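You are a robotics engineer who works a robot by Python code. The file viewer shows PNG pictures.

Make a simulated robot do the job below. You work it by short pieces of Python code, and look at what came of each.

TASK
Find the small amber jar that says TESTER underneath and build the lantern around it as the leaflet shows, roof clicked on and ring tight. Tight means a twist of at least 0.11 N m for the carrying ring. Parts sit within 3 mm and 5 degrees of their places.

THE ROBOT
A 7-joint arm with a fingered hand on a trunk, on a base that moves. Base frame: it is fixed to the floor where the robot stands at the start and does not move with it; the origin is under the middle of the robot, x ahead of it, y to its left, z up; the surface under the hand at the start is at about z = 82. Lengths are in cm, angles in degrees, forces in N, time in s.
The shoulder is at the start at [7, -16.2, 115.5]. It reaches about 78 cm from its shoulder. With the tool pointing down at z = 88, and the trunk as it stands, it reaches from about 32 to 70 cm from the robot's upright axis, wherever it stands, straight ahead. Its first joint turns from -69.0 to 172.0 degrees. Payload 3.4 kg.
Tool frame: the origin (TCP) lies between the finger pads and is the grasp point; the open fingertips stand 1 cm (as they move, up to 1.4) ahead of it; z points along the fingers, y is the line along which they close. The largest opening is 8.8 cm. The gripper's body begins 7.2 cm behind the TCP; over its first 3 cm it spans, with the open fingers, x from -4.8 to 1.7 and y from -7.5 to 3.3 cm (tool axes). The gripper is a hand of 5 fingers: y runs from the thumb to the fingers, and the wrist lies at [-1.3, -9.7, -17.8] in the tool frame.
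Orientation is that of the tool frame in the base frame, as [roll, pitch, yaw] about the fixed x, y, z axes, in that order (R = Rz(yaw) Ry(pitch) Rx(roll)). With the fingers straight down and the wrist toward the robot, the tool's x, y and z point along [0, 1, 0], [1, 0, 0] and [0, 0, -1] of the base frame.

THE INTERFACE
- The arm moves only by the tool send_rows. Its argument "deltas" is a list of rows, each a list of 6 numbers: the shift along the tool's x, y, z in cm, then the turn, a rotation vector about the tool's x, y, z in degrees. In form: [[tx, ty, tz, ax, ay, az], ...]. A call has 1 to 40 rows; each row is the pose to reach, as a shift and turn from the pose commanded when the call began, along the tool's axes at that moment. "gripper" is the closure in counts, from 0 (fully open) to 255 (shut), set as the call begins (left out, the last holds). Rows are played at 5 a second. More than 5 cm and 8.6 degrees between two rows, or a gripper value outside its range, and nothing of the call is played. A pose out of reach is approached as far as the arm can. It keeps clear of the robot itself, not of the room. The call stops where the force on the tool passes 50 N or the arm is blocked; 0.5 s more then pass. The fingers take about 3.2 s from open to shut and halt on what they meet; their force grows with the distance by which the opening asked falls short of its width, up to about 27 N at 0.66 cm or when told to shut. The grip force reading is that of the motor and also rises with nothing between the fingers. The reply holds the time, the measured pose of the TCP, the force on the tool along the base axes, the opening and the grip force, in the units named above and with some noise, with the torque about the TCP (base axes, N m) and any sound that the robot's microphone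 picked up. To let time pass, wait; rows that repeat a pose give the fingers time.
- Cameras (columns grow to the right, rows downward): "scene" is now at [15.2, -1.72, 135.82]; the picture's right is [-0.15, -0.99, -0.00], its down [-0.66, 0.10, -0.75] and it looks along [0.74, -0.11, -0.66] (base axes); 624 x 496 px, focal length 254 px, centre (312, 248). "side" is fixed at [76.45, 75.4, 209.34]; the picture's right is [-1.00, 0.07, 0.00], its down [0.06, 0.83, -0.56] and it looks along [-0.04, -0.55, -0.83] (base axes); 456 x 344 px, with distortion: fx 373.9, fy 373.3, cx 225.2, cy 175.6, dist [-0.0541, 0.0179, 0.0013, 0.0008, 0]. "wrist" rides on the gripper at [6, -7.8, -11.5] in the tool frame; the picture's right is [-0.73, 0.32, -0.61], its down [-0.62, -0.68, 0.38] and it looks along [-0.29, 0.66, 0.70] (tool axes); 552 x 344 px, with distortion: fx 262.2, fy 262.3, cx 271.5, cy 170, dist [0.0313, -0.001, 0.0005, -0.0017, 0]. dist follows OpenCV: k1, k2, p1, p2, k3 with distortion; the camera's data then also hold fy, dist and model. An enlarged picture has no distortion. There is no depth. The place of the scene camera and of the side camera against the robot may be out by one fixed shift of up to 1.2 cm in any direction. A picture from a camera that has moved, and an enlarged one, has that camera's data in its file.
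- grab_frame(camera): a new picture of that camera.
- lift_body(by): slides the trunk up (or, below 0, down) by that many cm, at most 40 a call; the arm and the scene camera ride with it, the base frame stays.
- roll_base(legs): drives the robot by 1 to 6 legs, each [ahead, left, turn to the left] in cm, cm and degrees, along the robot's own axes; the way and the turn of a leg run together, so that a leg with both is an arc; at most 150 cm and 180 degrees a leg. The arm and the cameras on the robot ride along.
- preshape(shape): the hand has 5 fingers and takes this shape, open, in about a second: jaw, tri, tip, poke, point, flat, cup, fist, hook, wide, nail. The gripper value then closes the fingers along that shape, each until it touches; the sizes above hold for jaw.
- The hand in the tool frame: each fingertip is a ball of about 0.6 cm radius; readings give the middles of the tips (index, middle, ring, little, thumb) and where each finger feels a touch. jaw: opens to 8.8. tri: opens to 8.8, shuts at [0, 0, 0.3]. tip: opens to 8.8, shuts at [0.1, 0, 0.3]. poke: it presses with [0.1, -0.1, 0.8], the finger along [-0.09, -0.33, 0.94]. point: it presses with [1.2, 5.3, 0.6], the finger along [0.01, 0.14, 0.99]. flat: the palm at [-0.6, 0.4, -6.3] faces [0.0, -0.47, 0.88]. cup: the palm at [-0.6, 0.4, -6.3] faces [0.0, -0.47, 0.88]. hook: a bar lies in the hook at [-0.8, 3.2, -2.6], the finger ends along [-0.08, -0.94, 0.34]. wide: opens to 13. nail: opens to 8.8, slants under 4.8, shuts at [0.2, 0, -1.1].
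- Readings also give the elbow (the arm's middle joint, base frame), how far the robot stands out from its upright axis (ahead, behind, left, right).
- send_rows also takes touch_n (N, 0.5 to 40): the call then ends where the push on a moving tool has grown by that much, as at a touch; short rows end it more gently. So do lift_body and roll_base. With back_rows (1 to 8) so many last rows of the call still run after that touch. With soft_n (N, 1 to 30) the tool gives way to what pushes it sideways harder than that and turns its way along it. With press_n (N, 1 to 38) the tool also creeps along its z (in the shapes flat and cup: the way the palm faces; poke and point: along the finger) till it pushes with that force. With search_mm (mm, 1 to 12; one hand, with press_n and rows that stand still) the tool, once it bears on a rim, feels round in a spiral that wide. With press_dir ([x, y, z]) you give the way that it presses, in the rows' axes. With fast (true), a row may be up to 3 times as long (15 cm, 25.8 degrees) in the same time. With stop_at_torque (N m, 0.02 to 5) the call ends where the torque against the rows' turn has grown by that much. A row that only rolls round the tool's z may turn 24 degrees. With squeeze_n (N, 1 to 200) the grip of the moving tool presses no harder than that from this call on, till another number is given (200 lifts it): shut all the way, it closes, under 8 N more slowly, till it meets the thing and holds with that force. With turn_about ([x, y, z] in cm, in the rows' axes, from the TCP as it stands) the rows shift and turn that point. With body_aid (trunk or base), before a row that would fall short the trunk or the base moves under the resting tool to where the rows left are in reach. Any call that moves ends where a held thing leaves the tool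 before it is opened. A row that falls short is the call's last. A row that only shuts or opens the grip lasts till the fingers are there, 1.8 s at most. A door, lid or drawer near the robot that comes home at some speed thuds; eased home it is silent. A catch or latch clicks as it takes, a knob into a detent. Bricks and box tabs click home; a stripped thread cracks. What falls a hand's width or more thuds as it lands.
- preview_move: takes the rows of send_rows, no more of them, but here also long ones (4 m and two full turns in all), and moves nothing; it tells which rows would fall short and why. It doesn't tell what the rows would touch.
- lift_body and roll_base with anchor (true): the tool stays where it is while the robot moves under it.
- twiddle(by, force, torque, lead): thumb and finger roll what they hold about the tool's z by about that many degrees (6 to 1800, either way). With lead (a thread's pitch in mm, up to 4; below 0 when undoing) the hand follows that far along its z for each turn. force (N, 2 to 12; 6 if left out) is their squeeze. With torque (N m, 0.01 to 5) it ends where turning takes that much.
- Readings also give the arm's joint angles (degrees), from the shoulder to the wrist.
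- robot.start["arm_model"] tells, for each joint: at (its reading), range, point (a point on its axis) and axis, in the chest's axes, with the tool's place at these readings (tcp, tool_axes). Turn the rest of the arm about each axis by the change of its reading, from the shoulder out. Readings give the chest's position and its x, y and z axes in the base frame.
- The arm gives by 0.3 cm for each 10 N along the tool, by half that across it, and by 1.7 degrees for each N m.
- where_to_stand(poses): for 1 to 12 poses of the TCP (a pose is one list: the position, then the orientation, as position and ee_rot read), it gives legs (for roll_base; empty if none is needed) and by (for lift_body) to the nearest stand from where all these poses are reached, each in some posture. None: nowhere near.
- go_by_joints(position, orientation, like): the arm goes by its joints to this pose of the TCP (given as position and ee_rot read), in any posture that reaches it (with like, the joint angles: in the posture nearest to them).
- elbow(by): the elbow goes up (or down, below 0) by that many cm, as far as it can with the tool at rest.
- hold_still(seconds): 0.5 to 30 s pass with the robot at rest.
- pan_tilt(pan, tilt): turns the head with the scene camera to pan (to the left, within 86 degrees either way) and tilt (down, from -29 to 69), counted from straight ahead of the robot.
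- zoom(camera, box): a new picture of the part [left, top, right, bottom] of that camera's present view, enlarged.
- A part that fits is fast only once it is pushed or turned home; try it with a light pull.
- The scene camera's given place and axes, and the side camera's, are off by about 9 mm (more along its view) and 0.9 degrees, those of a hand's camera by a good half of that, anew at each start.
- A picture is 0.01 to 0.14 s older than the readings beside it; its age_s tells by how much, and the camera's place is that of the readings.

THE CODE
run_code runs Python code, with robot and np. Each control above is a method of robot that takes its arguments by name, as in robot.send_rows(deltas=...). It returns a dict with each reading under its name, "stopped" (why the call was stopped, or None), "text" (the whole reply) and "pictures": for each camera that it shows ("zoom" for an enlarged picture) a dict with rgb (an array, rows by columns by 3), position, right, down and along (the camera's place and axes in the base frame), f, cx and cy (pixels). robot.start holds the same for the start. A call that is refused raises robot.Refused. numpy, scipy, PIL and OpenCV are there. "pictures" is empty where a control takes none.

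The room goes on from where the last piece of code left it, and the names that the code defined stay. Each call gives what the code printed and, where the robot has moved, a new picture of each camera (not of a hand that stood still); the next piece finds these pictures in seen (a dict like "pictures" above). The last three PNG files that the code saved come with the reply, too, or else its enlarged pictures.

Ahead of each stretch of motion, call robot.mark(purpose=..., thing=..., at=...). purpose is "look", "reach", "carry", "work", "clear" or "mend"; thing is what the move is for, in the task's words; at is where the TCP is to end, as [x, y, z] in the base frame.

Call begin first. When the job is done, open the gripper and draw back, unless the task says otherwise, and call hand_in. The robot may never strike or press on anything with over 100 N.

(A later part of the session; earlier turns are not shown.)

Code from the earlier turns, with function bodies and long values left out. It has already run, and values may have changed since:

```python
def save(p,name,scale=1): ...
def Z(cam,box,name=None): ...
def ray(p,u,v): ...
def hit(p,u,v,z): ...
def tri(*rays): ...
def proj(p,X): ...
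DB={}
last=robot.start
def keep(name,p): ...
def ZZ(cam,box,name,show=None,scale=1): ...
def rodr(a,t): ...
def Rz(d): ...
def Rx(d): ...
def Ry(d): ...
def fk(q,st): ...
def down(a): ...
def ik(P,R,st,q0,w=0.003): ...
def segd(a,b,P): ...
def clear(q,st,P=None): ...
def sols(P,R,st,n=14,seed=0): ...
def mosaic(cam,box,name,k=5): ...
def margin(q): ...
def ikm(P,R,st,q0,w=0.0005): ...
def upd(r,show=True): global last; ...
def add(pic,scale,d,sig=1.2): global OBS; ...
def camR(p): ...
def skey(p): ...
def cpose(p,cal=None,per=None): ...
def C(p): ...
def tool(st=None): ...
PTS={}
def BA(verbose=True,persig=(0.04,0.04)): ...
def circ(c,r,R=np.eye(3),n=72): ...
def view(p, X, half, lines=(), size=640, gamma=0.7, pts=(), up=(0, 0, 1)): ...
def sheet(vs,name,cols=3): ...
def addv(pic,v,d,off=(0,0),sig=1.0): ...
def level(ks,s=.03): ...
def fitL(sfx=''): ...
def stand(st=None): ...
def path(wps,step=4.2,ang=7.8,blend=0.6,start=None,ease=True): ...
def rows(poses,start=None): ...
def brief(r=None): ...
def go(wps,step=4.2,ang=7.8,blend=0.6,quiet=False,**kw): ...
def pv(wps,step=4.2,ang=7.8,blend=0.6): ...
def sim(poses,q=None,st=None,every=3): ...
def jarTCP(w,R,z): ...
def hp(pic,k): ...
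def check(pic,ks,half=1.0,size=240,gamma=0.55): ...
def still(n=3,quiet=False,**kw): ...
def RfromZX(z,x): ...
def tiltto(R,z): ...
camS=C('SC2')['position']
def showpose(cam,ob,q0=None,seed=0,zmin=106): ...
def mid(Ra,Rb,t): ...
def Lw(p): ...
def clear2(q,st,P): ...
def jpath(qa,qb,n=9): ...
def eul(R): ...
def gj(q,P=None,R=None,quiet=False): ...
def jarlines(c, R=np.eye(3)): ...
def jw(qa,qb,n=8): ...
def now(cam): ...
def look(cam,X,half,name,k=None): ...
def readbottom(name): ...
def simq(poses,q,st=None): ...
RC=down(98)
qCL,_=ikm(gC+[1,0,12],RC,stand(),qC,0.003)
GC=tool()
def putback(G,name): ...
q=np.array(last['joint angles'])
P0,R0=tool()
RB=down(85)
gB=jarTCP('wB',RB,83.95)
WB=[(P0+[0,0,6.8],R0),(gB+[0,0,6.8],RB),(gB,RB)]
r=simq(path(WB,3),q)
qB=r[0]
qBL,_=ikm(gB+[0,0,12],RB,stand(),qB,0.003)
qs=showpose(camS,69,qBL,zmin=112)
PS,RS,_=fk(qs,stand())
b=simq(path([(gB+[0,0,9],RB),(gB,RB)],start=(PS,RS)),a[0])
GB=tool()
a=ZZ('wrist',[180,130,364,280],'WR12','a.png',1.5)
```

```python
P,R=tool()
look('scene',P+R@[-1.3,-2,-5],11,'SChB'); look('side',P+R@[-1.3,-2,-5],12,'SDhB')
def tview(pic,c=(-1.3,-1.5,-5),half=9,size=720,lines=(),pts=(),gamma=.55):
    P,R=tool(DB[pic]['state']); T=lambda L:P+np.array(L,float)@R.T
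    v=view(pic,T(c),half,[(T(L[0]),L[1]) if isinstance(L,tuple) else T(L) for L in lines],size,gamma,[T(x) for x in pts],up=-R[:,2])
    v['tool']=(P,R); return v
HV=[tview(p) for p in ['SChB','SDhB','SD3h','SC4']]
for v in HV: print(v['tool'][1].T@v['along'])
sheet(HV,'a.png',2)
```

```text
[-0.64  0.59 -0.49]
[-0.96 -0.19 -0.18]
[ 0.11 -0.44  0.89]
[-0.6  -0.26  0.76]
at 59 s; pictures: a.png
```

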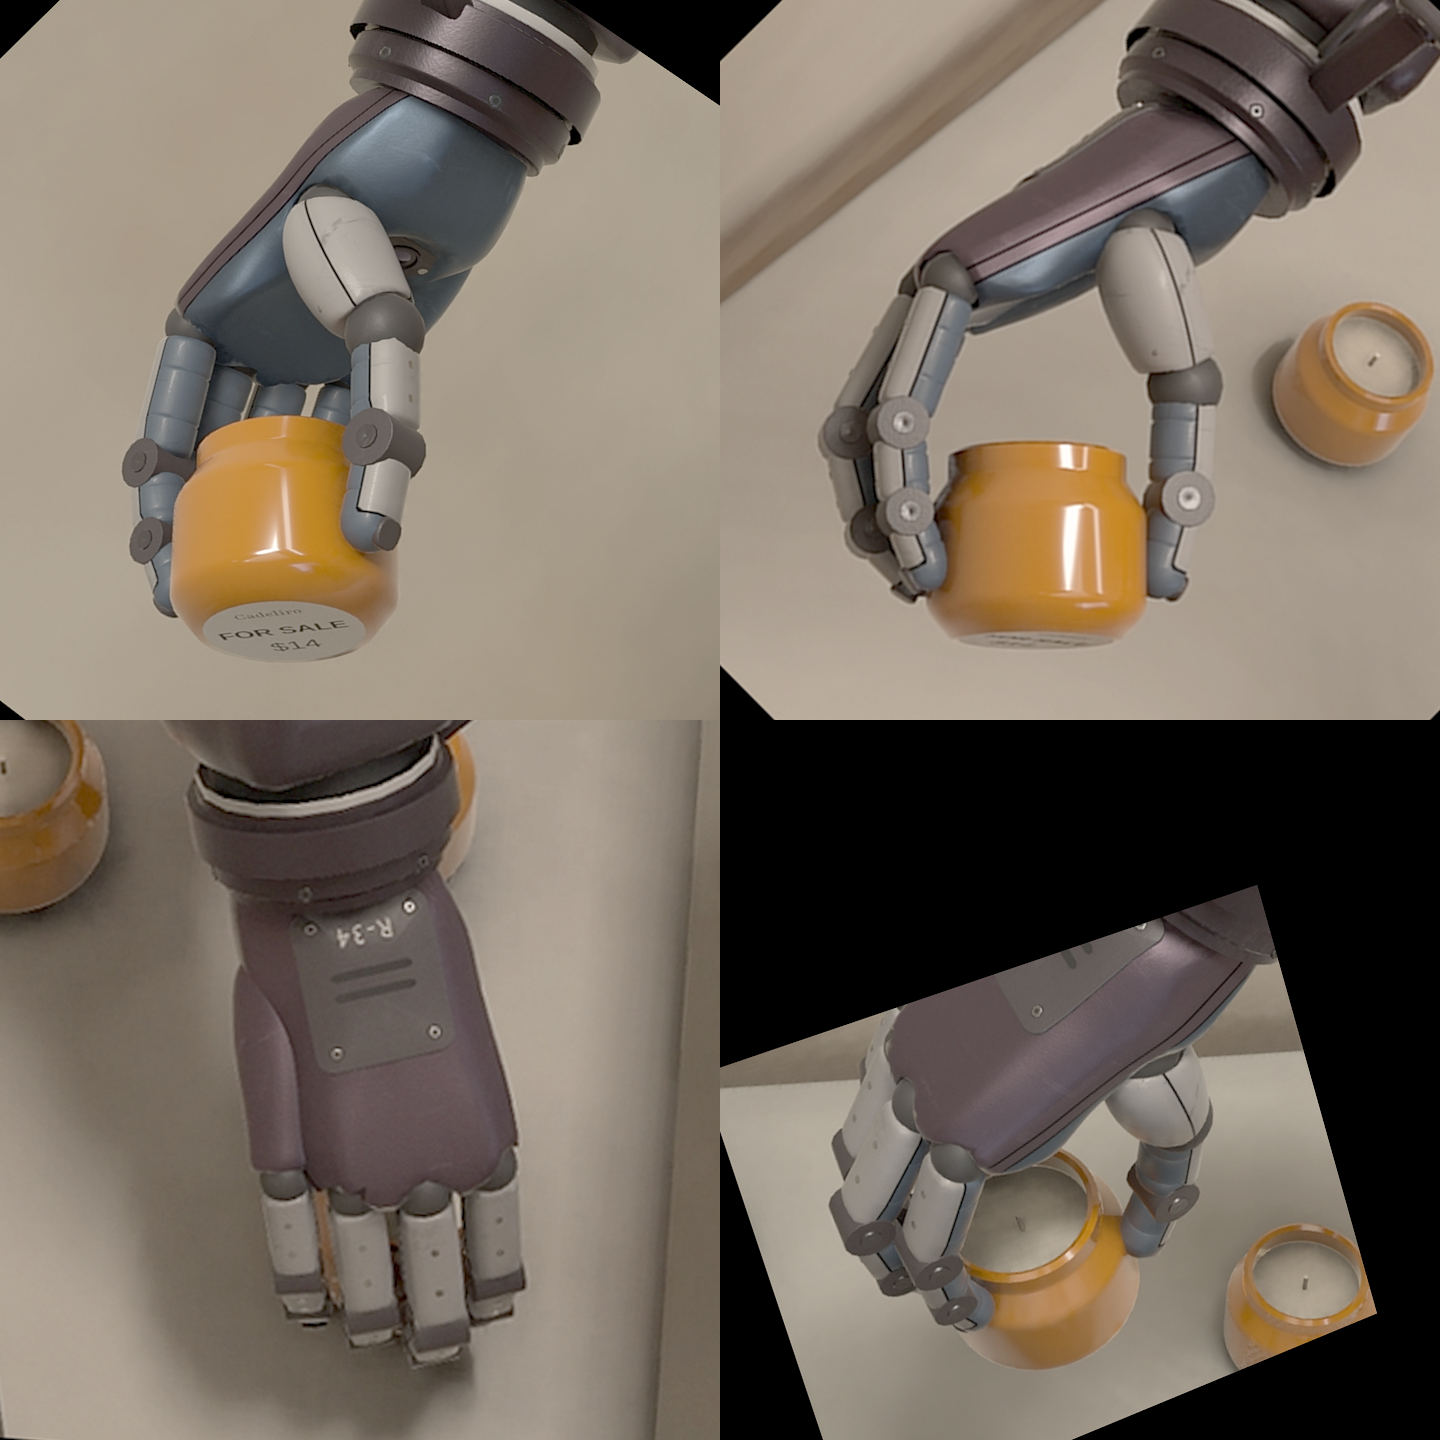

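```python
def tray(v,u,w):
    o,d=ray(v,u,w); P,R=v['tool']; return R.T@(o-P),R.T@d
def hv(u,w): i=int(u>=720)+2*int(w>=720); return tray(HV[i],u%720,w%720)
for k,L in dict(iMCP=[(183,322),(948,279),(495,1170),(952,1163)],iPIPhub=[(141,463),(903,422)],iDIPhub=[(147,541),(911,511)],tMCP=[(385,322),(1186,381)],tIPhub=[(366,435),(1189,496)],tCMC=[(325,210),(1148,235)],mMCP=[(427,1200),(915,1103)]).items():
    print(k,tri(*[hv(*x) for x in L]))
def atz(r,z,ax=2): return r[0]+r[1]*(z-r[0][ax])/r[1][ax]
for k,(uv,z) in dict(rMCP=((355,1200),-6.9),lMCP=((285,1185),-7.1),lPIP=((298,1268),-4.3),rPIP=((366,1308),-3.6),mPIP=((440,1318),-3.4),iPIP=((497,1266),-3.7)).items(): print(k,atz(hv(*uv),z))
print('mPIP',atz(hv(846,432),0,0),'wristlow',atz(hv(1280,215),-1.3,0),atz(hv(1325,197),-1.3,0),'jarbottom',atz(hv(1038,638),-.35,0))
AXF=np.array([0,.602,.798]); WC=np.array([-1.23,-9.7,-17.78])
def handpts(op=0.):
    # spheres (x,y,z,r); op: extra opening per side beyond the jar grip
    S=[]
    def cap(a,b,r,n=5):
        for t in np.linspace(0,1,n): S.append(np.r_[np.array(a)*(1-t)+np.array(b)*t,r])
    for m,p,d,t in [((1.2,2.2,-7),(.9,3.5,-3.7),(.7,3.35,-1.5),(.5,2.85,.3)),((-.6,2.6,-6.7),(-.75,4.4,-3.4),(-.85,4,-1.2),(-.9,2.95,.3)),((-2.3,2.3,-6.9),(-2.3,3.8,-3.6),(-2.3,3.3,-1.5),(-2.3,2.4,0)),((-4.05,1.85,-7.1),(-3.85,3.0,-4.3),(-3.7,2.9,-2.6),(-3.6,2.5,-1.05))]:
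        p=np.array(p)+[0,.3*op,0];d=np.array(d)+[0,.65*op,0];t=np.array(t)+[0,op,0]
        cap(m,p,.75);cap(p,d,.75);cap(d,t,.62)
    cap((.6,-2.8,-7.7),(.3,-3.6-.3*op,-4.3),1.25); cap((.3,-3.6-.3*op,-4.3),(.1,-3.6-.65*op,-1.5),.85); cap((.1,-3.6-.65*op,-1.5),(0,-3-op,.3),.7)
    for x0,x1 in [(.8,-.1),(-1.3,-1.3),(-3.75,-2.9)]: cap((x0,1,-7.6),(x1,-3.9,-10.3),1.15,8)
    for x in(-2.9,-1.3,.1): cap((x,-2,-8.4),(x,-4.7,-9.6),1.15)
    for s,r in [(8.1,2.6),(7.0,3.35)]:
        for a in np.linspace(0,2*np.pi,25): S.append(np.r_[WC+AXF*s+r*(np.cos(a)*np.array([1,0,0])+np.sin(a)*np.array([0,.798,-.602])),.05])
    S.append([6.3,-8.6,-12.3,2.0])
    return np.array(S)
H=handpts()
def outl(pic):
    P,R=tool(DB[pic]['state']); a=R.T@(P-C(pic)['position']); Rr=RfromZX(a,[.3,.5,.7])
    return tview(pic,lines=[circ(h[:3],h[3],Rr,20) for h in H],size=600)
sheet([outl(p) for p in ['SChB','SDhB','SD3h']],'a.png')
sheet([view(p,Lw([0,0,84]),4.5,[circ(Lw([0,0,84.62]),2.9),circ(Lw([0,0,84.62]),3.4),circ(Lw([0,0,83.62]),2.9)],600,.5) for p in ['SC1','SD0','WR1']],'b.png')
```

```text
iMCP (array([ 1.1 ,  2.49, -6.52]), [0.13, 0.25, 0.02, 0.28])
iPIPhub (array([ 1.48,  3.4 , -2.79]), [0.01, 0.01])
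iDIPhub (array([ 1.33,  3.17, -0.65]), [0.02, 0.02])
tMCP (array([ 0.4 , -3.87, -4.32]), [0.08, 0.08])
tIPhub (array([ 0.93, -3.77, -1.28]), [0.02, 0.02])
tCMC (array([ 1.24, -2.7 , -7.71]), [0.0, 0.0])
mMCP (array([-0.77,  2.98, -6.8 ]), [0.0, 0.0])
rMCP [-2.48  2.59 -6.9 ]
lMCP [-4.05  1.87 -7.1 ]
lPIP [-4.    2.82 -4.3 ]
rPIP [-2.56  3.98 -3.6 ]
mPIP [-0.83  4.62 -3.4 ]
iPIP [ 0.86  3.73 -3.7 ]
mPIP [ 0.    4.57 -2.76] wristlow [-1.3  -6.68 -8.93] [-1.3  -7.86 -9.45] jarbottom [-0.35 -0.26  2.13]
at 59 s; pictures: a.png, b.png
```

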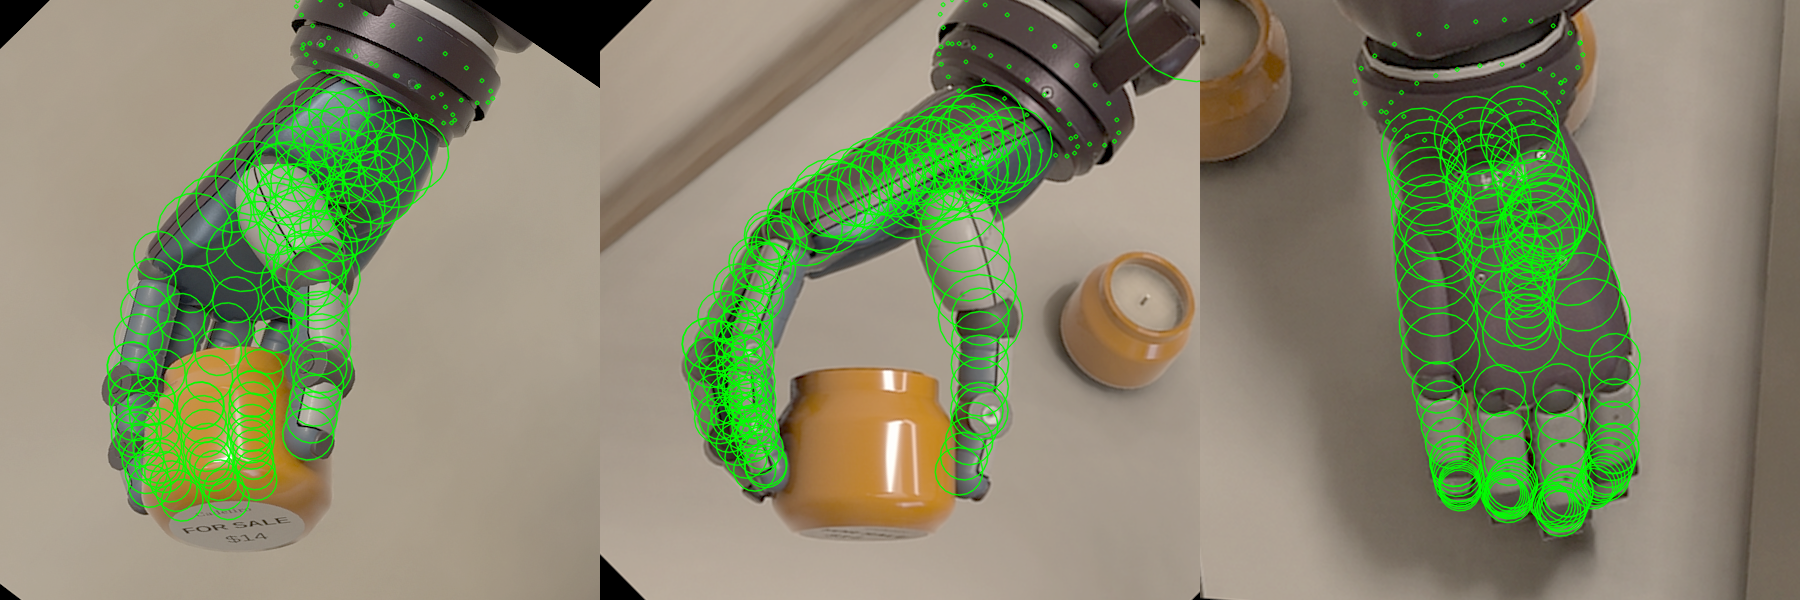

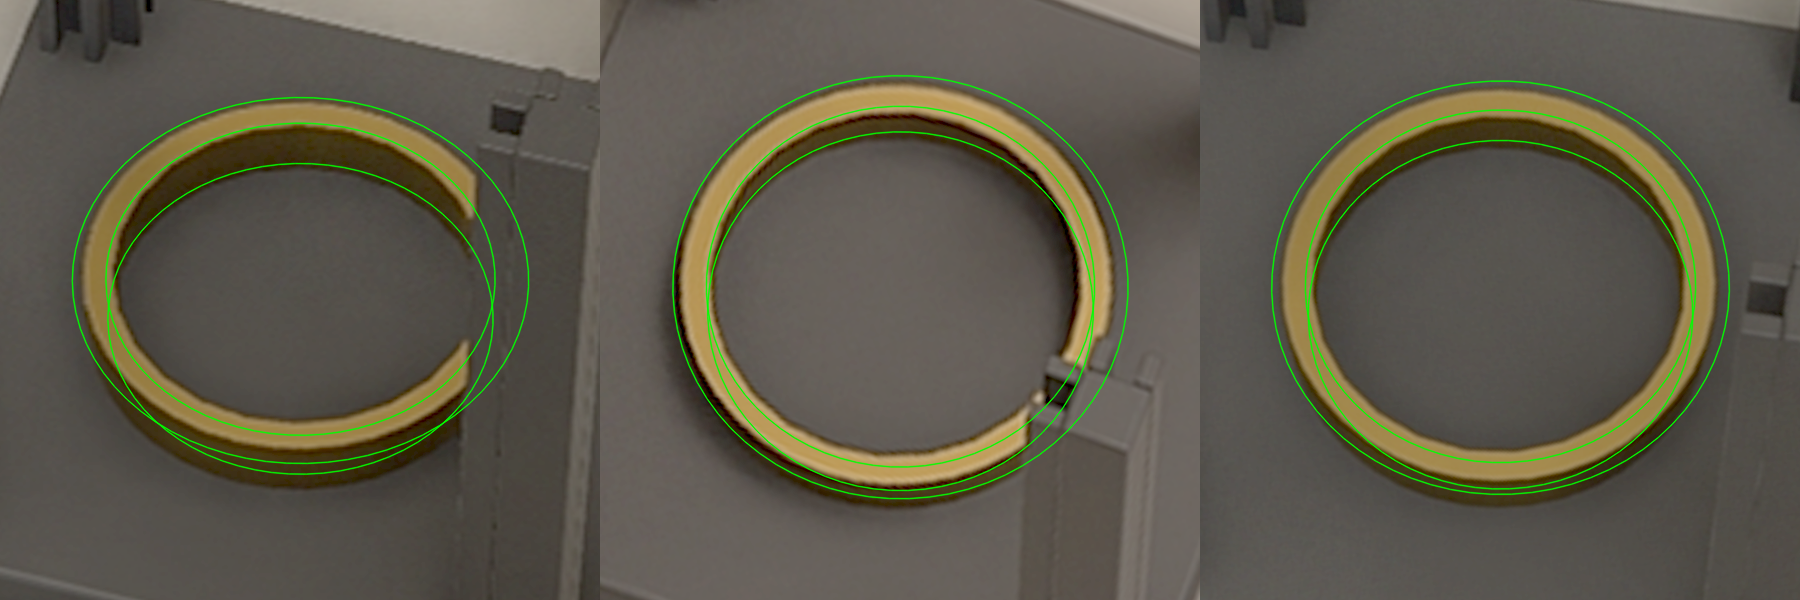

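```python
def handpts(op=0.):
    S=[]
    def cap(a,b,r,n=5):
        for t in np.linspace(0,1,n): S.append(np.r_[np.array(a)*(1-t)+np.array(b)*t,r])
    for m,p,d,t in [((1.15,2.45,-6.6),(.8,3.45,-2.8),(.65,3.2,-.7),(.5,2.85,.3)),((-.75,2.95,-6.8),(-.8,4.55,-2.8),(-.85,3.9,-.7),(-.9,2.95,.3)),((-2.48,2.6,-6.9),(-2.5,3.7,-2.9),(-2.4,3.2,-1),(-2.3,2.4,0)),((-4.05,1.87,-7.1),(-3.95,2.7,-3.9),(-3.75,2.8,-2.2),(-3.6,2.5,-1.05))]:
        p=np.array(p)+[0,.5*op,0];d=np.array(d)+[0,.8*op,0];t=np.array(t)+[0,op,0]
        cap(m,p,.75);cap(p,d,.8);cap(d,t,.62)
    cap((.9,-2.8,-7.4),(.45,-3.6-.3*op,-5),1.25); cap((.4,-3.87-.3*op,-4.3),(.15,-3.77-.65*op,-1.3),.9); cap((.1,-3.77-.65*op,-1.3),(0,-3-op,.3),.7)
    for x0,x1 in [(.8,-.1),(-1.3,-1.3),(-3.75,-2.9)]: cap((x0,1.2,-7.1),(x1,-3.9,-10.0),1.15,8)
    for x in(-3,-1.3,.1): cap((x,-2,-7.8),(x,-4.7,-9.0),1.15)
    for s,r in [(8.9,2.9),(7.75,3.5)]:
        for a in np.linspace(0,2*np.pi,37): S.append(np.r_[WC+AXF*s+r*(np.cos(a)*np.array([1,0,0])+np.sin(a)*np.array([0,.798,-.602])),.05])
    S.append([6.3,-8.6,-12.3,2.0])
    return np.array(S)
def postdist(Pl):
    A=np.abs(Pl[:,:2]); out=[]
    for lo,hi in [((3.77,4.32),(5.25,5.25)),((4.32,3.77),(5.25,5.25))]:
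        d=np.c_[np.maximum(np.array(lo)-A,A-np.array(hi)),Pl[:,2]-95.55]
        out.append(np.linalg.norm(np.maximum(d,0),axis=1)+np.minimum(d.max(1),0))
    return np.minimum(*out)
def fitclear(tilt,dl,op,zt=85.8,pitch=0):
    R=down(-dl)@Ry(tilt)@Rx(pitch); H=handpts(op); c=R@[-.35,-.1,.3]; best=9
    for dz in np.arange(0,10,1.):
        Pl=H[:,:3]@R.T+[-c[0],-c[1],zt+dz]; d=postdist(Pl)-H[:,3]
        if d.min()<best: best=d.min(); w=H[d.argmin(),:3]
    return best,w
for tilt in (0,-5,-10,-14):
    print(tilt,[(dl,round(float(min(fitclear(tilt,dl,0)[0],fitclear(tilt,dl,.9)[0])),2)) for dl in(-15,-10,-5,0,5,10,15,20)])
```

```text
0 [(-15, -0.59), (-10, -0.71), (-5, -0.42), (0, -0.03), (5, -0.03), (10, 0.07), (15, 0.17), (20, 0.19)]
-5 [(-15, -0.27), (-10, 0.02), (-5, 0.23), (0, 0.12), (5, 0.15), (10, 0.15), (15, -0.1), (20, -0.3)]
-10 [(-15, 0.47), (-10, 0.75), (-5, 0.38), (0, 0.1), (5, -0.13), (10, -0.37), (15, -0.48), (20, -0.49)]
-14 [(-15, 0.41), (-10, 0.13), (-5, -0.13), (0, -0.27), (5, -0.46), (10, -0.74), (15, -0.62), (20, -0.72)]
at 59 s; pictures: none, as the robot has not moved
```

```python
for pitch in (0,-4,4):
  for tilt in (-8,-10,-12):
    print(pitch,tilt,[(dl,round(float(min(fitclear(tilt,dl,0,pitch=pitch)[0],fitclear(tilt,dl,.9,pitch=pitch)[0])),2)) for dl in(-18,-15,-12,-9,-6)])
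putback(GB,'jar marked FOR SALE, back to its place')
q=np.array(last['joint angles']); P0,R0=tool()
for a_ in (70,40,10):
    RA=down(a_)@Ry(-10); gA=np.r_[PTS['wA'][:2],83.8]-RA@[-.25,0,.3]
    WA=[(P0+[0,0,6.8],R0),(gA+[0,0,7.5],RA),(gA,RA)]
    r=simq(path(WA,4),q); print(a_,r); qA=r[0]
    qAL,_=ikm(gA+[0,0,12],RA,stand(),qA,0.003)
    a=simq(path([(gA+[0,0,9],RA),(PS,RS)],start=(gA,RA)),qA); print('  show',a)
    for aL in (97,7):
        RL=down(aL)@Ry(-10)
        print('  lantern',aL,simq(path([(Lw([0,0,101]),RL),(Lw([0,0,85.8]),RL)],start=(PS,RS)),a[0]))
```

```text
0 -8 [(-18, -0.01), (-15, 0.16), (-12, 0.37), (-9, 0.58), (-6, 0.42)]
0 -10 [(-18, 0.27), (-15, 0.47), (-12, 0.69), (-9, 0.69), (-6, 0.46)]
0 -12 [(-18, 0.56), (-15, 0.57), (-12, 0.55), (-9, 0.35), (-6, 0.09)]
-4 -8 [(-18, -0.31), (-15, -0.07), (-12, 0.18), (-9, 0.44), (-6, 0.5)]
-4 -10 [(-18, -0.0), (-15, 0.25), (-12, 0.5), (-9, 0.67), (-6, 0.46)]
-4 -12 [(-18, 0.31), (-15, 0.56), (-12, 0.57), (-9, 0.43), (-6, 0.15)]
4 -8 [(-18, 0.49), (-15, 0.57), (-12, 0.69), (-9, 0.55), (-6, 0.35)]
4 -10 [(-18, 0.44), (-15, 0.5), (-12, 0.62), (-9, 0.64), (-6, 0.45)]
4 -12 [(-18, 0.4), (-15, 0.44), (-12, 0.53), (-9, 0.37), (-6, 0.2)]
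[59.7, 61.0, -98.4, 67.1, 138.7, -39.1, -88.2] [86.48, 1.42, 84.38] None
t: 63.4
position: [86.83, 1.43, 84.02]
ee_rot: [-179.6, 0.2, 175.0]
ft_force: [0.3, -0.9, -1.0]
ft_torque: [0.04, -0.02, -0.01]
opening: 4.27
finger_force: 17.7
fingertips: [[0.48, 2.91, 0.34], [-0.84, 2.99, 0.37], [-2.2, 2.48, 0.12], [-3.62, 2.49, -1.01], [-0.04, -2.98, 0.2]]
touch: [[0.39, 2.6, 0.29], [-0.91, 2.59, 0.28], [-1.99, 2.09, 0.06], -, [-0.05, -2.62, 0.22]]
joint angles: [59.0, 60.1, -97.9, 65.9, 138.6, -38.8, -88.9]
elbow: [68.18, -16.52, 117.89]
joints allow a turn about the tool's z of: [30.0, -40.0]
robot x, y, heading: [30.38, 12.21, 25.0]
chest position: [30.73, 11.6, 127.56]
stopped in row 4: the force on the tool changed by as much as was asked; the commanded pose now lies on the row's line, as far along as the tool got
stopped: stopped in row 4: the force on the tool changed by as much as was asked; the commanded pose now lies on the row's line, as far along as the tool got | leaflet clearance [ 8.   8.8 20.1 17.1 25.7]
70 (array([  96.26,   96.41, -146.  ,   67.62,  163.  ,  -40.53, -123.78]), np.float64(9.1), 1, np.float64(6.57), 14)
  show (array([ 94.27,  74.97, -92.02,  91.11, 151.56, -57.97,  14.5 ]), np.float64(13.9), 1, np.float64(5.15), 17)
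  lantern 97 (array([ 63.68,  22.82, -88.45,  40.56, 117.28, -41.03, -78.86]), np.float64(2.7), 15, np.float64(0.0), 18)
  lantern 7 (array([  76.62,   12.25, -123.  ,   58.05,   50.3 ,  -54.66,   90.98]), np.float64(6.3), 18, np.float64(0.0), 16)
40 (array([  96.38,   99.41, -146.  ,   75.45,  163.  ,  -18.82, -100.02]), np.float64(9.1), 1, np.float64(4.62), 14)
  show (array([ 84.86,  74.8 , -80.13,  91.11, 147.66, -59.42,  17.39]), np.float64(13.3), 1, np.float64(3.03), 17)
  lantern 97 (array([ 63.01,  22.79, -86.34,  40.56, 115.1 , -41.68, -78.38]), np.float64(2.5), 18, np.float64(0.0), 18)
  lantern 7 (array([  76.58,   12.28, -122.9 ,   58.05,   50.24,  -54.71,   90.94]), np.float64(6.3), 17, np.float64(0.0), 16)
10 (array([  60.43,   87.92, -127.42,   74.83,  -70.33,  -11.45,  171.  ]), np.float64(9.2), 1, np.float64(0.07), 15)
  show (array([-35.44, 127.48,   5.88,  91.02,  25.37,  57.02, 152.78]), np.float64(12.8), 13, np.float64(0.02), 17)
  lantern 97 (array([-65.  , 146.  ,  20.2 ,  98.08,  45.96,   8.99,  34.67]), np.float64(9.3), 1, np.float64(16.34), 18)
  lantern 7 (array([-65.  , 146.  ,  27.9 , 106.94,  45.34, -40.16, 112.92]), np.float64(10.1), 1, np.float64(18.74), 16)
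at 63 s; pictures: scene, wrist, side
```

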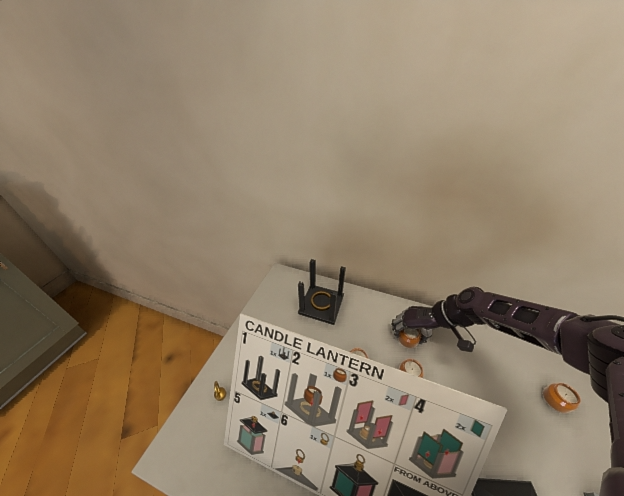

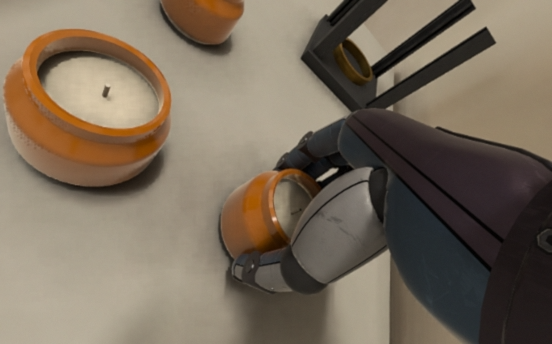

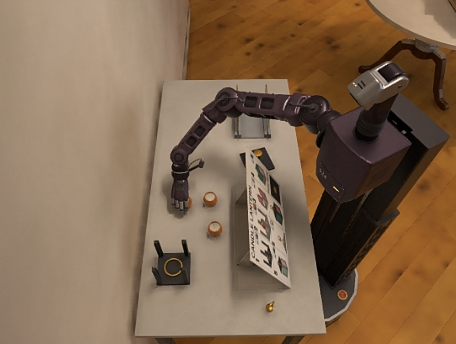

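```python
q=np.array(last['joint angles']); P0,R0=tool(); st=stand()
qup,_=ikm(P0+[0,0,7],R0,st,q,0.003)
for a_ in (10,0,-15,-30):
    RA=down(a_)@Ry(-10); gA=np.r_[PTS['wA'][:2],83.8]-RA@[-.25,0,.3]
    qAu,e=ikm(gA+[0,0,9],RA,st,np.array([65,92,-105,85,50,-25,60.]),0.002)
    WA=[(P0+[0,0,7],R0)]+jw(qup,qAu,6)[:-1]+[(gA+[0,0,9],RA),(gA,RA)]
    r=simq(path(WA,4),q); print(a_,qAu.round(),r,min(w[0][2] for w in WA[:-1])); qA=r[0]
    a=simq(path([(gA+[0,0,9],RA),(PS,RS)],start=(gA,RA)),qA); print('  show',a)
```

```text
10 [ 47. 103. -99.  89.  48.  -5.  46.] (array([  60.54,   87.91, -127.55,   74.84,  -70.32,  -11.45,  171.  ]), np.float64(9.2), 1, np.float64(0.07), 16) 87.82239565088341
  show (array([-35.44, 127.48,   5.88,  91.02,  25.37,  57.02, 152.78]), np.float64(12.8), 13, np.float64(0.02), 17)
0 [  64.  104. -109.   92.   41.  -17.   56.] (array([  65.04,   87.97, -130.39,   78.17,  -26.33,  -13.64,  134.85]), np.float64(9.1), 3, np.float64(0.02), 18) 89.05149810574066
  show (array([-35.27, 128.71,   4.32,  91.02,  27.41,  57.66, 151.25]), np.float64(12.7), 13, np.float64(0.01), 17)
-15 [  67.  102. -110.   95.   35.  -31.   74.] (array([  62.53,   87.22, -124.96,   81.44,    7.16,  -23.32,  113.57]), np.float64(9.1), 18, np.float64(0.0), 20) 89.14939673561634
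  show (array([ 77.37,  74.28, -70.54,  91.11, 144.49, -60.76,  19.69]), np.float64(12.5), 20, np.float64(0.0), 17)
-30 [  66.  100. -107.   96.   37.  -44.   85.] (array([  63.91,   85.2 , -123.88,   82.27,   23.56,  -33.69,  110.8 ]), np.float64(9.1), 22, np.float64(0.0), 22) 89.08635017359649
  show (array([ 82.93,  74.7 , -77.67,  91.11, 146.85, -59.74,  17.98]), np.float64(12.4), 17, np.float64(0.0), 17)
at 63 s; pictures: none, as the robot has not moved
```

```python
RA=down(-25)@Ry(-10); gA=np.r_[PTS['wA'][:2],83.8]-RA@[-.25,0,.3]
qup,_=ikm(P0+[0,0,8],R0,st,q,0.003)
qAu,e=ikm(gA+[0,0,10],RA,st,np.array([65,92,-105,85,50,-25,60.]),0.002)
WA=[(P0+[0,0,8],R0)]+jw(qup,qAu,6)[:-1]+[(gA+[0,0,8],RA)]
print(simq(path(WA,4),q),[w[0].round(1) for w in WA])
robot.mark(purpose='clear',thing='jar marked FOR SALE',at=(P0+[0,0,8]).tolist())
still(1,gripper=40,quiet=True)
robot.mark(purpose='reach',thing='fourth small amber jar',at=gA.tolist())
go(WA,step=4,blend=.5)
look('wrist',PTS['wA']-[0,0,2],4,'WR13')
sheet([view('WR13',PTS['wA']-[0,0,2],4,jarlines(PTS['wA']),600,pts=[PTS['wA']])],'a.png')
```

```text
(array([  82.38,  100.64, -122.35,   94.89,   34.84,  -40.74,   79.9 ]), np.float64(9.2), 25, np.float64(0.0), 19) [array([86.8,  1.4, 92. ]), array([85.4, -5.2, 90.7]), array([ 84.1, -11.4,  90.1]), array([ 83.1, -17.2,  90.1]), array([ 82.3, -22.4,  90.8]), array([ 81.8, -27.1,  92.1]), array([ 81.4, -31.1,  92.1])]
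t: 68.9
position: [81.34, -31.22, 91.98]
ee_rot: [-179.9, 10.0, 65.2]
ft_force: [0.1, -0.3, 0.3]
ft_torque: [0.02, 0.01, 0.01]
opening: 7.57
finger_force: 0.0
fingertips: [[0.48, 4.33, 0.45], [-1.04, 4.35, 0.29], [-2.25, 4.41, -0.01], [-3.62, 4.32, -1.31], [-0.02, -4.42, 0.33]]
joint angles: [83.8, 101.2, -122.9, 95.3, 35.1, -41.3, 78.7]
elbow: [53.25, -29.27, 126.43]
joints allow a turn about the tool's z of: [100.0, -20.0]
robot x, y, heading: [30.38, 12.21, 25.0]
chest position: [30.65, 11.51, 127.6]
stopped: None | leaflet clearance [19.8 16.8 17.9 17.5 26.4]
at 69 s; pictures: scene, wrist, side, a.png
```

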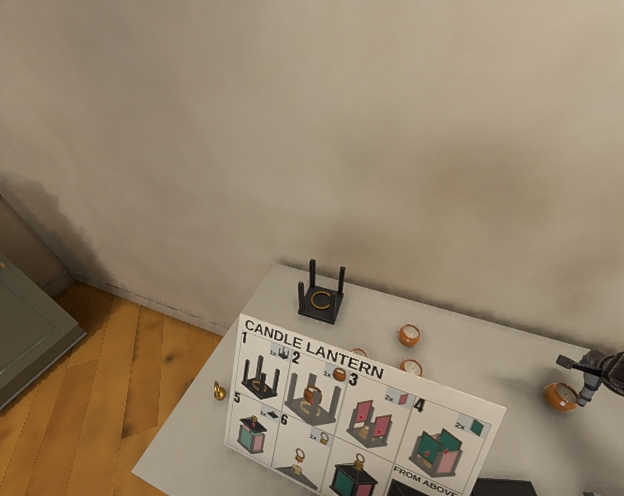

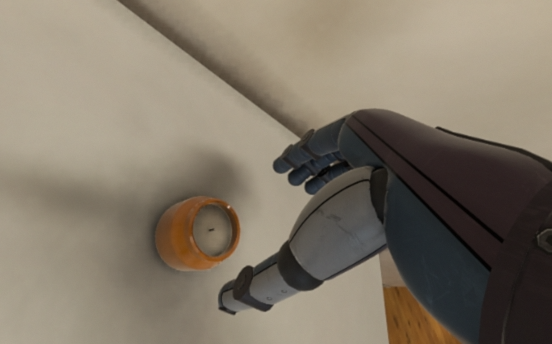

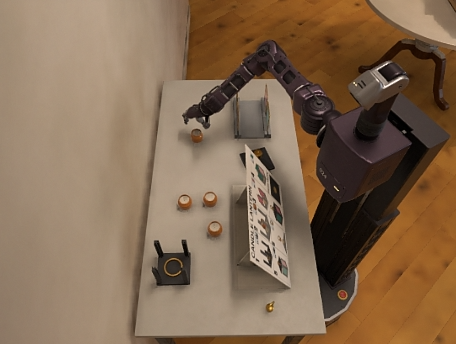

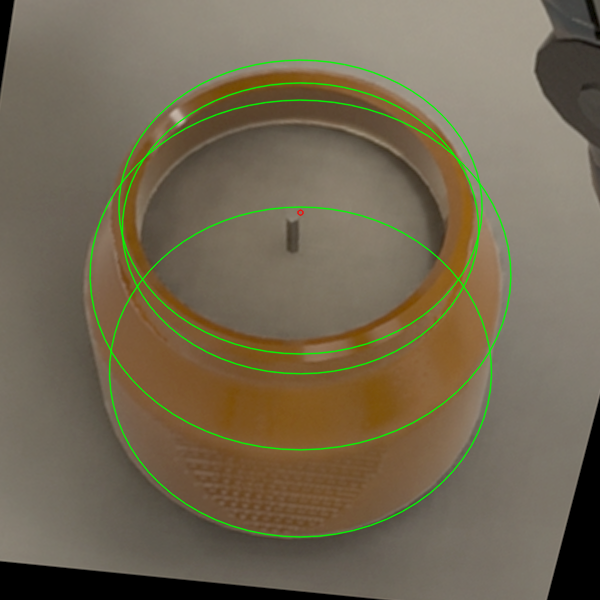

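```python
v=view('WR13',PTS['wA']-[0,0,2],4,(),600); addv('WR13',v,{'wA':(292,216)}); BA(False); print(PTS['wA'])
gA=np.r_[PTS['wA'][:2],83.72]-RA@[-.25,0,.3]
go([(gA,RA)],step=3,quiet=True); print(last['position'],gA,last['stopped'])
still(1,gripper=255,squeeze_n=18)
GA=tool()
a=ZZ('wrist',[180,130,364,280],'WR14','a.png',1.5)
if 4.2<last['opening']<4.6 and last['stopped'] is None:
    robot.mark(purpose='carry',thing='fourth small amber jar, underside shown on the way',at=PS.tolist())
    go([(GA[0]+[0,0,4],RA)],step=2)
    a=ZZ('wrist',[180,130,364,280],'WR15','c.png',1.5)
    if last['opening']>4.15:
        go([(GA[0]+[0,0,9],RA),(PS,RS)],step=3.8)
        readbottom('SCbotA')
```

```text
[ 81.33 -31.32  86.37]
[81.33, -30.97, 83.88] [ 81.46 -31.05  83.97] None
t: 72.5
position: [81.36, -30.99, 83.89]
ee_rot: [-179.7, 10.0, 64.7]
ft_force: [0.4, -0.5, 0.1]
mean force: [0.2, -0.15, 0.16]
ft_torque: [0.01, 0.0, -0.01]
opening: 4.33
finger_force: 18.2
fingertips: [[0.65, 3.02, 0.35], [-1.03, 3.13, 0.34], [-2.25, 2.63, -0.01], [-3.57, 2.62, -0.97], [0.09, -2.83, 0.33]]
touch: [[0.51, 2.6, 0.42], [-0.98, 2.69, 0.27], [-2.07, 2.16, -0.04], -, [-0.02, -2.51, 0.26]]
joint angles: [63.2, 86.1, -123.3, 82.7, 19.8, -31.0, 109.8]
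elbow: [59.45, -26.33, 124.3]
joints allow a turn about the tool's z of: [110.0, -30.0]
robot x, y, heading: [30.38, 12.21, 25.0]
chest position: [30.68, 11.51, 127.61]
stopped: None | leaflet clearance [16.8 15.6 18.7 20.5 29. ]
t: 73.9
position: [81.45, -31.08, 87.94]
ee_rot: [179.9, 9.6, 65.3]
ft_force: [0.2, 0.4, -1.1]
ft_torque: [0.01, -0.01, 0.01]
opening: 4.29
finger_force: 18.3
fingertips: [[0.45, 2.96, 0.32], [-0.92, 2.99, 0.29], [-2.25, 2.63, -0.01], [-3.58, 2.5, -1.05], [0.07, -2.87, 0.35]]
touch: [[0.54, 2.62, 0.35], [-0.94, 2.77, 0.36], [-2.04, 2.27, 0.1], -, [-0.06, -2.52, 0.28]]
joint angles: [67.2, 93.5, -118.5, 89.7, 26.3, -34.5, 96.4]
elbow: [56.86, -28.12, 126.2]
joints allow a turn about the tool's z of: [120.0, -20.0]
robot x, y, heading: [30.38, 12.21, 25.0]
chest position: [30.68, 11.5, 127.61]
stopped: None | leaflet clearance [18.6 16.2 17.9 18.8 27.7]
t: 77.7
position: [82.99, 11.94, 121.95]
ee_rot: [-151.4, -65.5, 103.6]
ft_force: [0.8, 0.3, -1.5]
ft_torque: [-0.01, -0.02, 0.0]
opening: 4.28
finger_force: 17.2
fingertips: [[0.38, 2.89, 0.27], [-1.08, 3.03, 0.34], [-2.41, 2.52, 0.06], [-3.58, 2.5, -1.05], [0.16, -2.84, 0.28]]
touch: [[0.25, 2.61, 0.32], [-0.91, 2.71, 0.28], [-2.05, 2.23, 0.02], -, [0.08, -2.56, 0.29]]
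joint angles: [82.3, 74.1, -77.1, 91.3, 145.5, -59.2, 19.0]
elbow: [65.85, -21.31, 126.78]
joints allow a turn about the tool's z of: [50.0, -60.0]
robot x, y, heading: [30.37, 12.21, 25.0]
chest position: [30.6, 11.54, 127.77]
stopped: None | leaflet clearance [15.5 18.9 22.7 29.6 18.8]
at 78 s; pictures: scene, wrist, side, a.png, c.png, b.png
```

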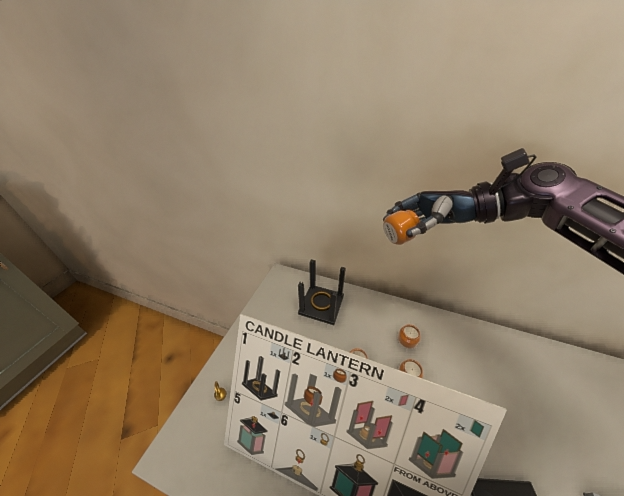

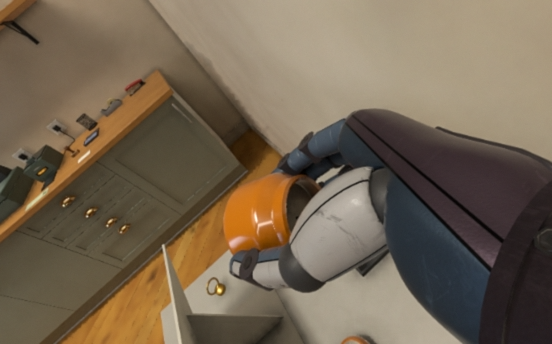

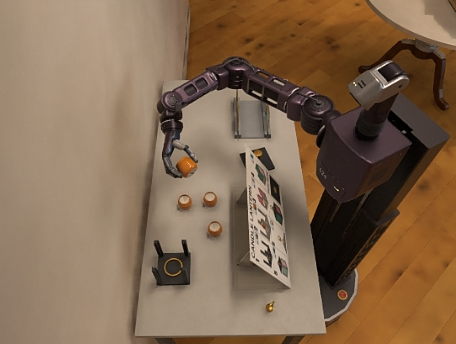

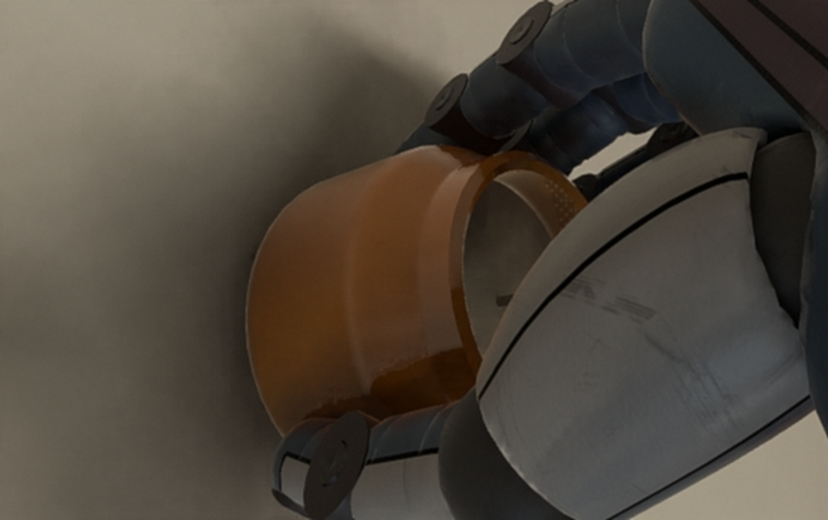

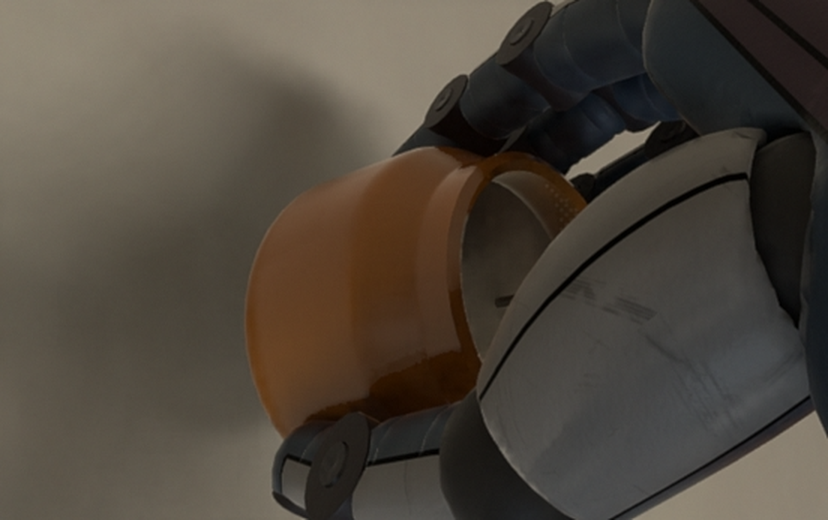

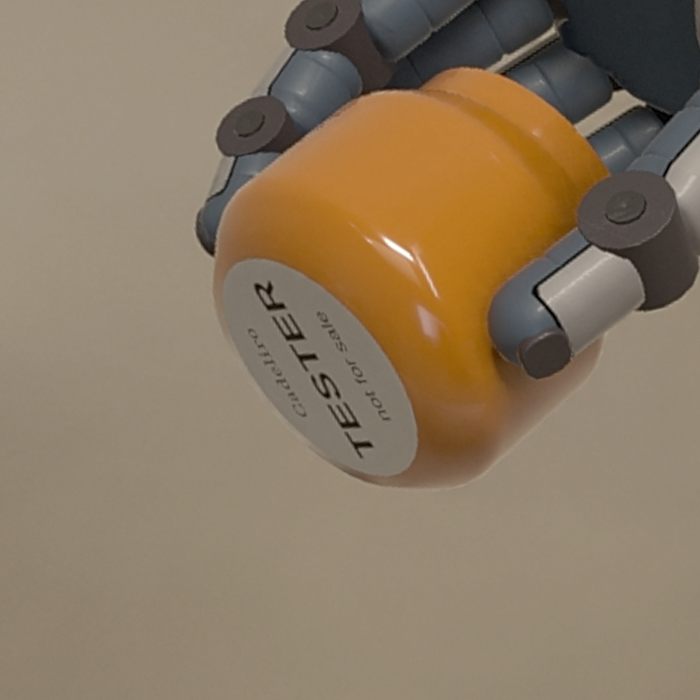

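```python
LX=fitL()
RL=down(LX[2]+10.5)@Ry(-10)
JB=GA[1].T@(np.r_[PTS['wA'][:2],81.95]-GA[0]); print('jar bottom in tool',JB)
gL=Lw([0,0,LX[7]])-RL@JB
robot.mark(purpose='carry',thing='TESTER jar',at=gL.tolist())
W=[(gL+[-1,-1,19],RL),(gL+[0,0,13],RL)]
print(simq(path(W+[(gL,RL)]),np.array(last['joint angles'])))
go(W,step=3.8)
def looks(tag,X,half,cams=('scene','side','wrist')):
    for c in cams: look(c,X,half,{'scene':'SC','side':'SD','wrist':'WR'}[c]+tag)
looks('16',Lw([0,0,96]),16,('scene','side')); mosaic('wrist',[0,60,420,344],'WR16',3)
sheet([view(p,Lw([0,0,95]),15,(),800,.55) for p in['SC16','SD16']],'a.png'); save(DB['WR16'],'b.png')
KS=['poBL','poBR','poFL','poFR','piBL','piBR','piFL','piFR']
vc={p:check(p,KS,size=200) for p in['SC16','SD16','WR16']}; sheet(sum(vc.values(),[]),'c.png',8)
```

```text
cx cy yaw out in plate ztop zplate asym [91.33 27.18 -2.55  5.24  4.32  5.59 95.54 83.63 -0.01] rms 0.0208757458461808
jar bottom in tool [0.03 0.13 1.96]
(array([  75.86,   11.52, -122.92,   56.61,   50.08,  -53.7 ,   90.11]), np.float64(5.9), 15, np.float64(0.0), 17)
t: 81.0
position: [91.17, 27.75, 98.62]
ee_rot: [179.9, 9.7, 98.0]
ft_force: [0.0, -0.2, -1.8]
ft_torque: [0.0, 0.01, 0.0]
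opening: 4.27
finger_force: 18.0
fingertips: [[0.38, 2.89, 0.27], [-0.86, 3.04, 0.23], [-2.35, 2.53, 0.04], [-3.58, 2.5, -1.05], [0.14, -2.89, 0.22]]
touch: [[0.44, 2.64, 0.39], [-0.92, 2.72, 0.29], [-2.15, 2.17, 0.03], -, [-0.05, -2.45, 0.29]]
joint angles: [91.6, 20.4, -116.2, 77.6, 55.6, -67.8, 86.2]
elbow: [74.18, 5.07, 126.96]
joints allow a turn about the tool's z of: [50.0, -100.0]
robot x, y, heading: [30.38, 12.21, 25.0]
chest position: [30.79, 11.83, 127.39]
stopped: None | leaflet clearance [12.8 11.9 12.9 12.1 19.1]
at 81 s; pictures: scene, wrist, side, a.png, b.png, c.png
```

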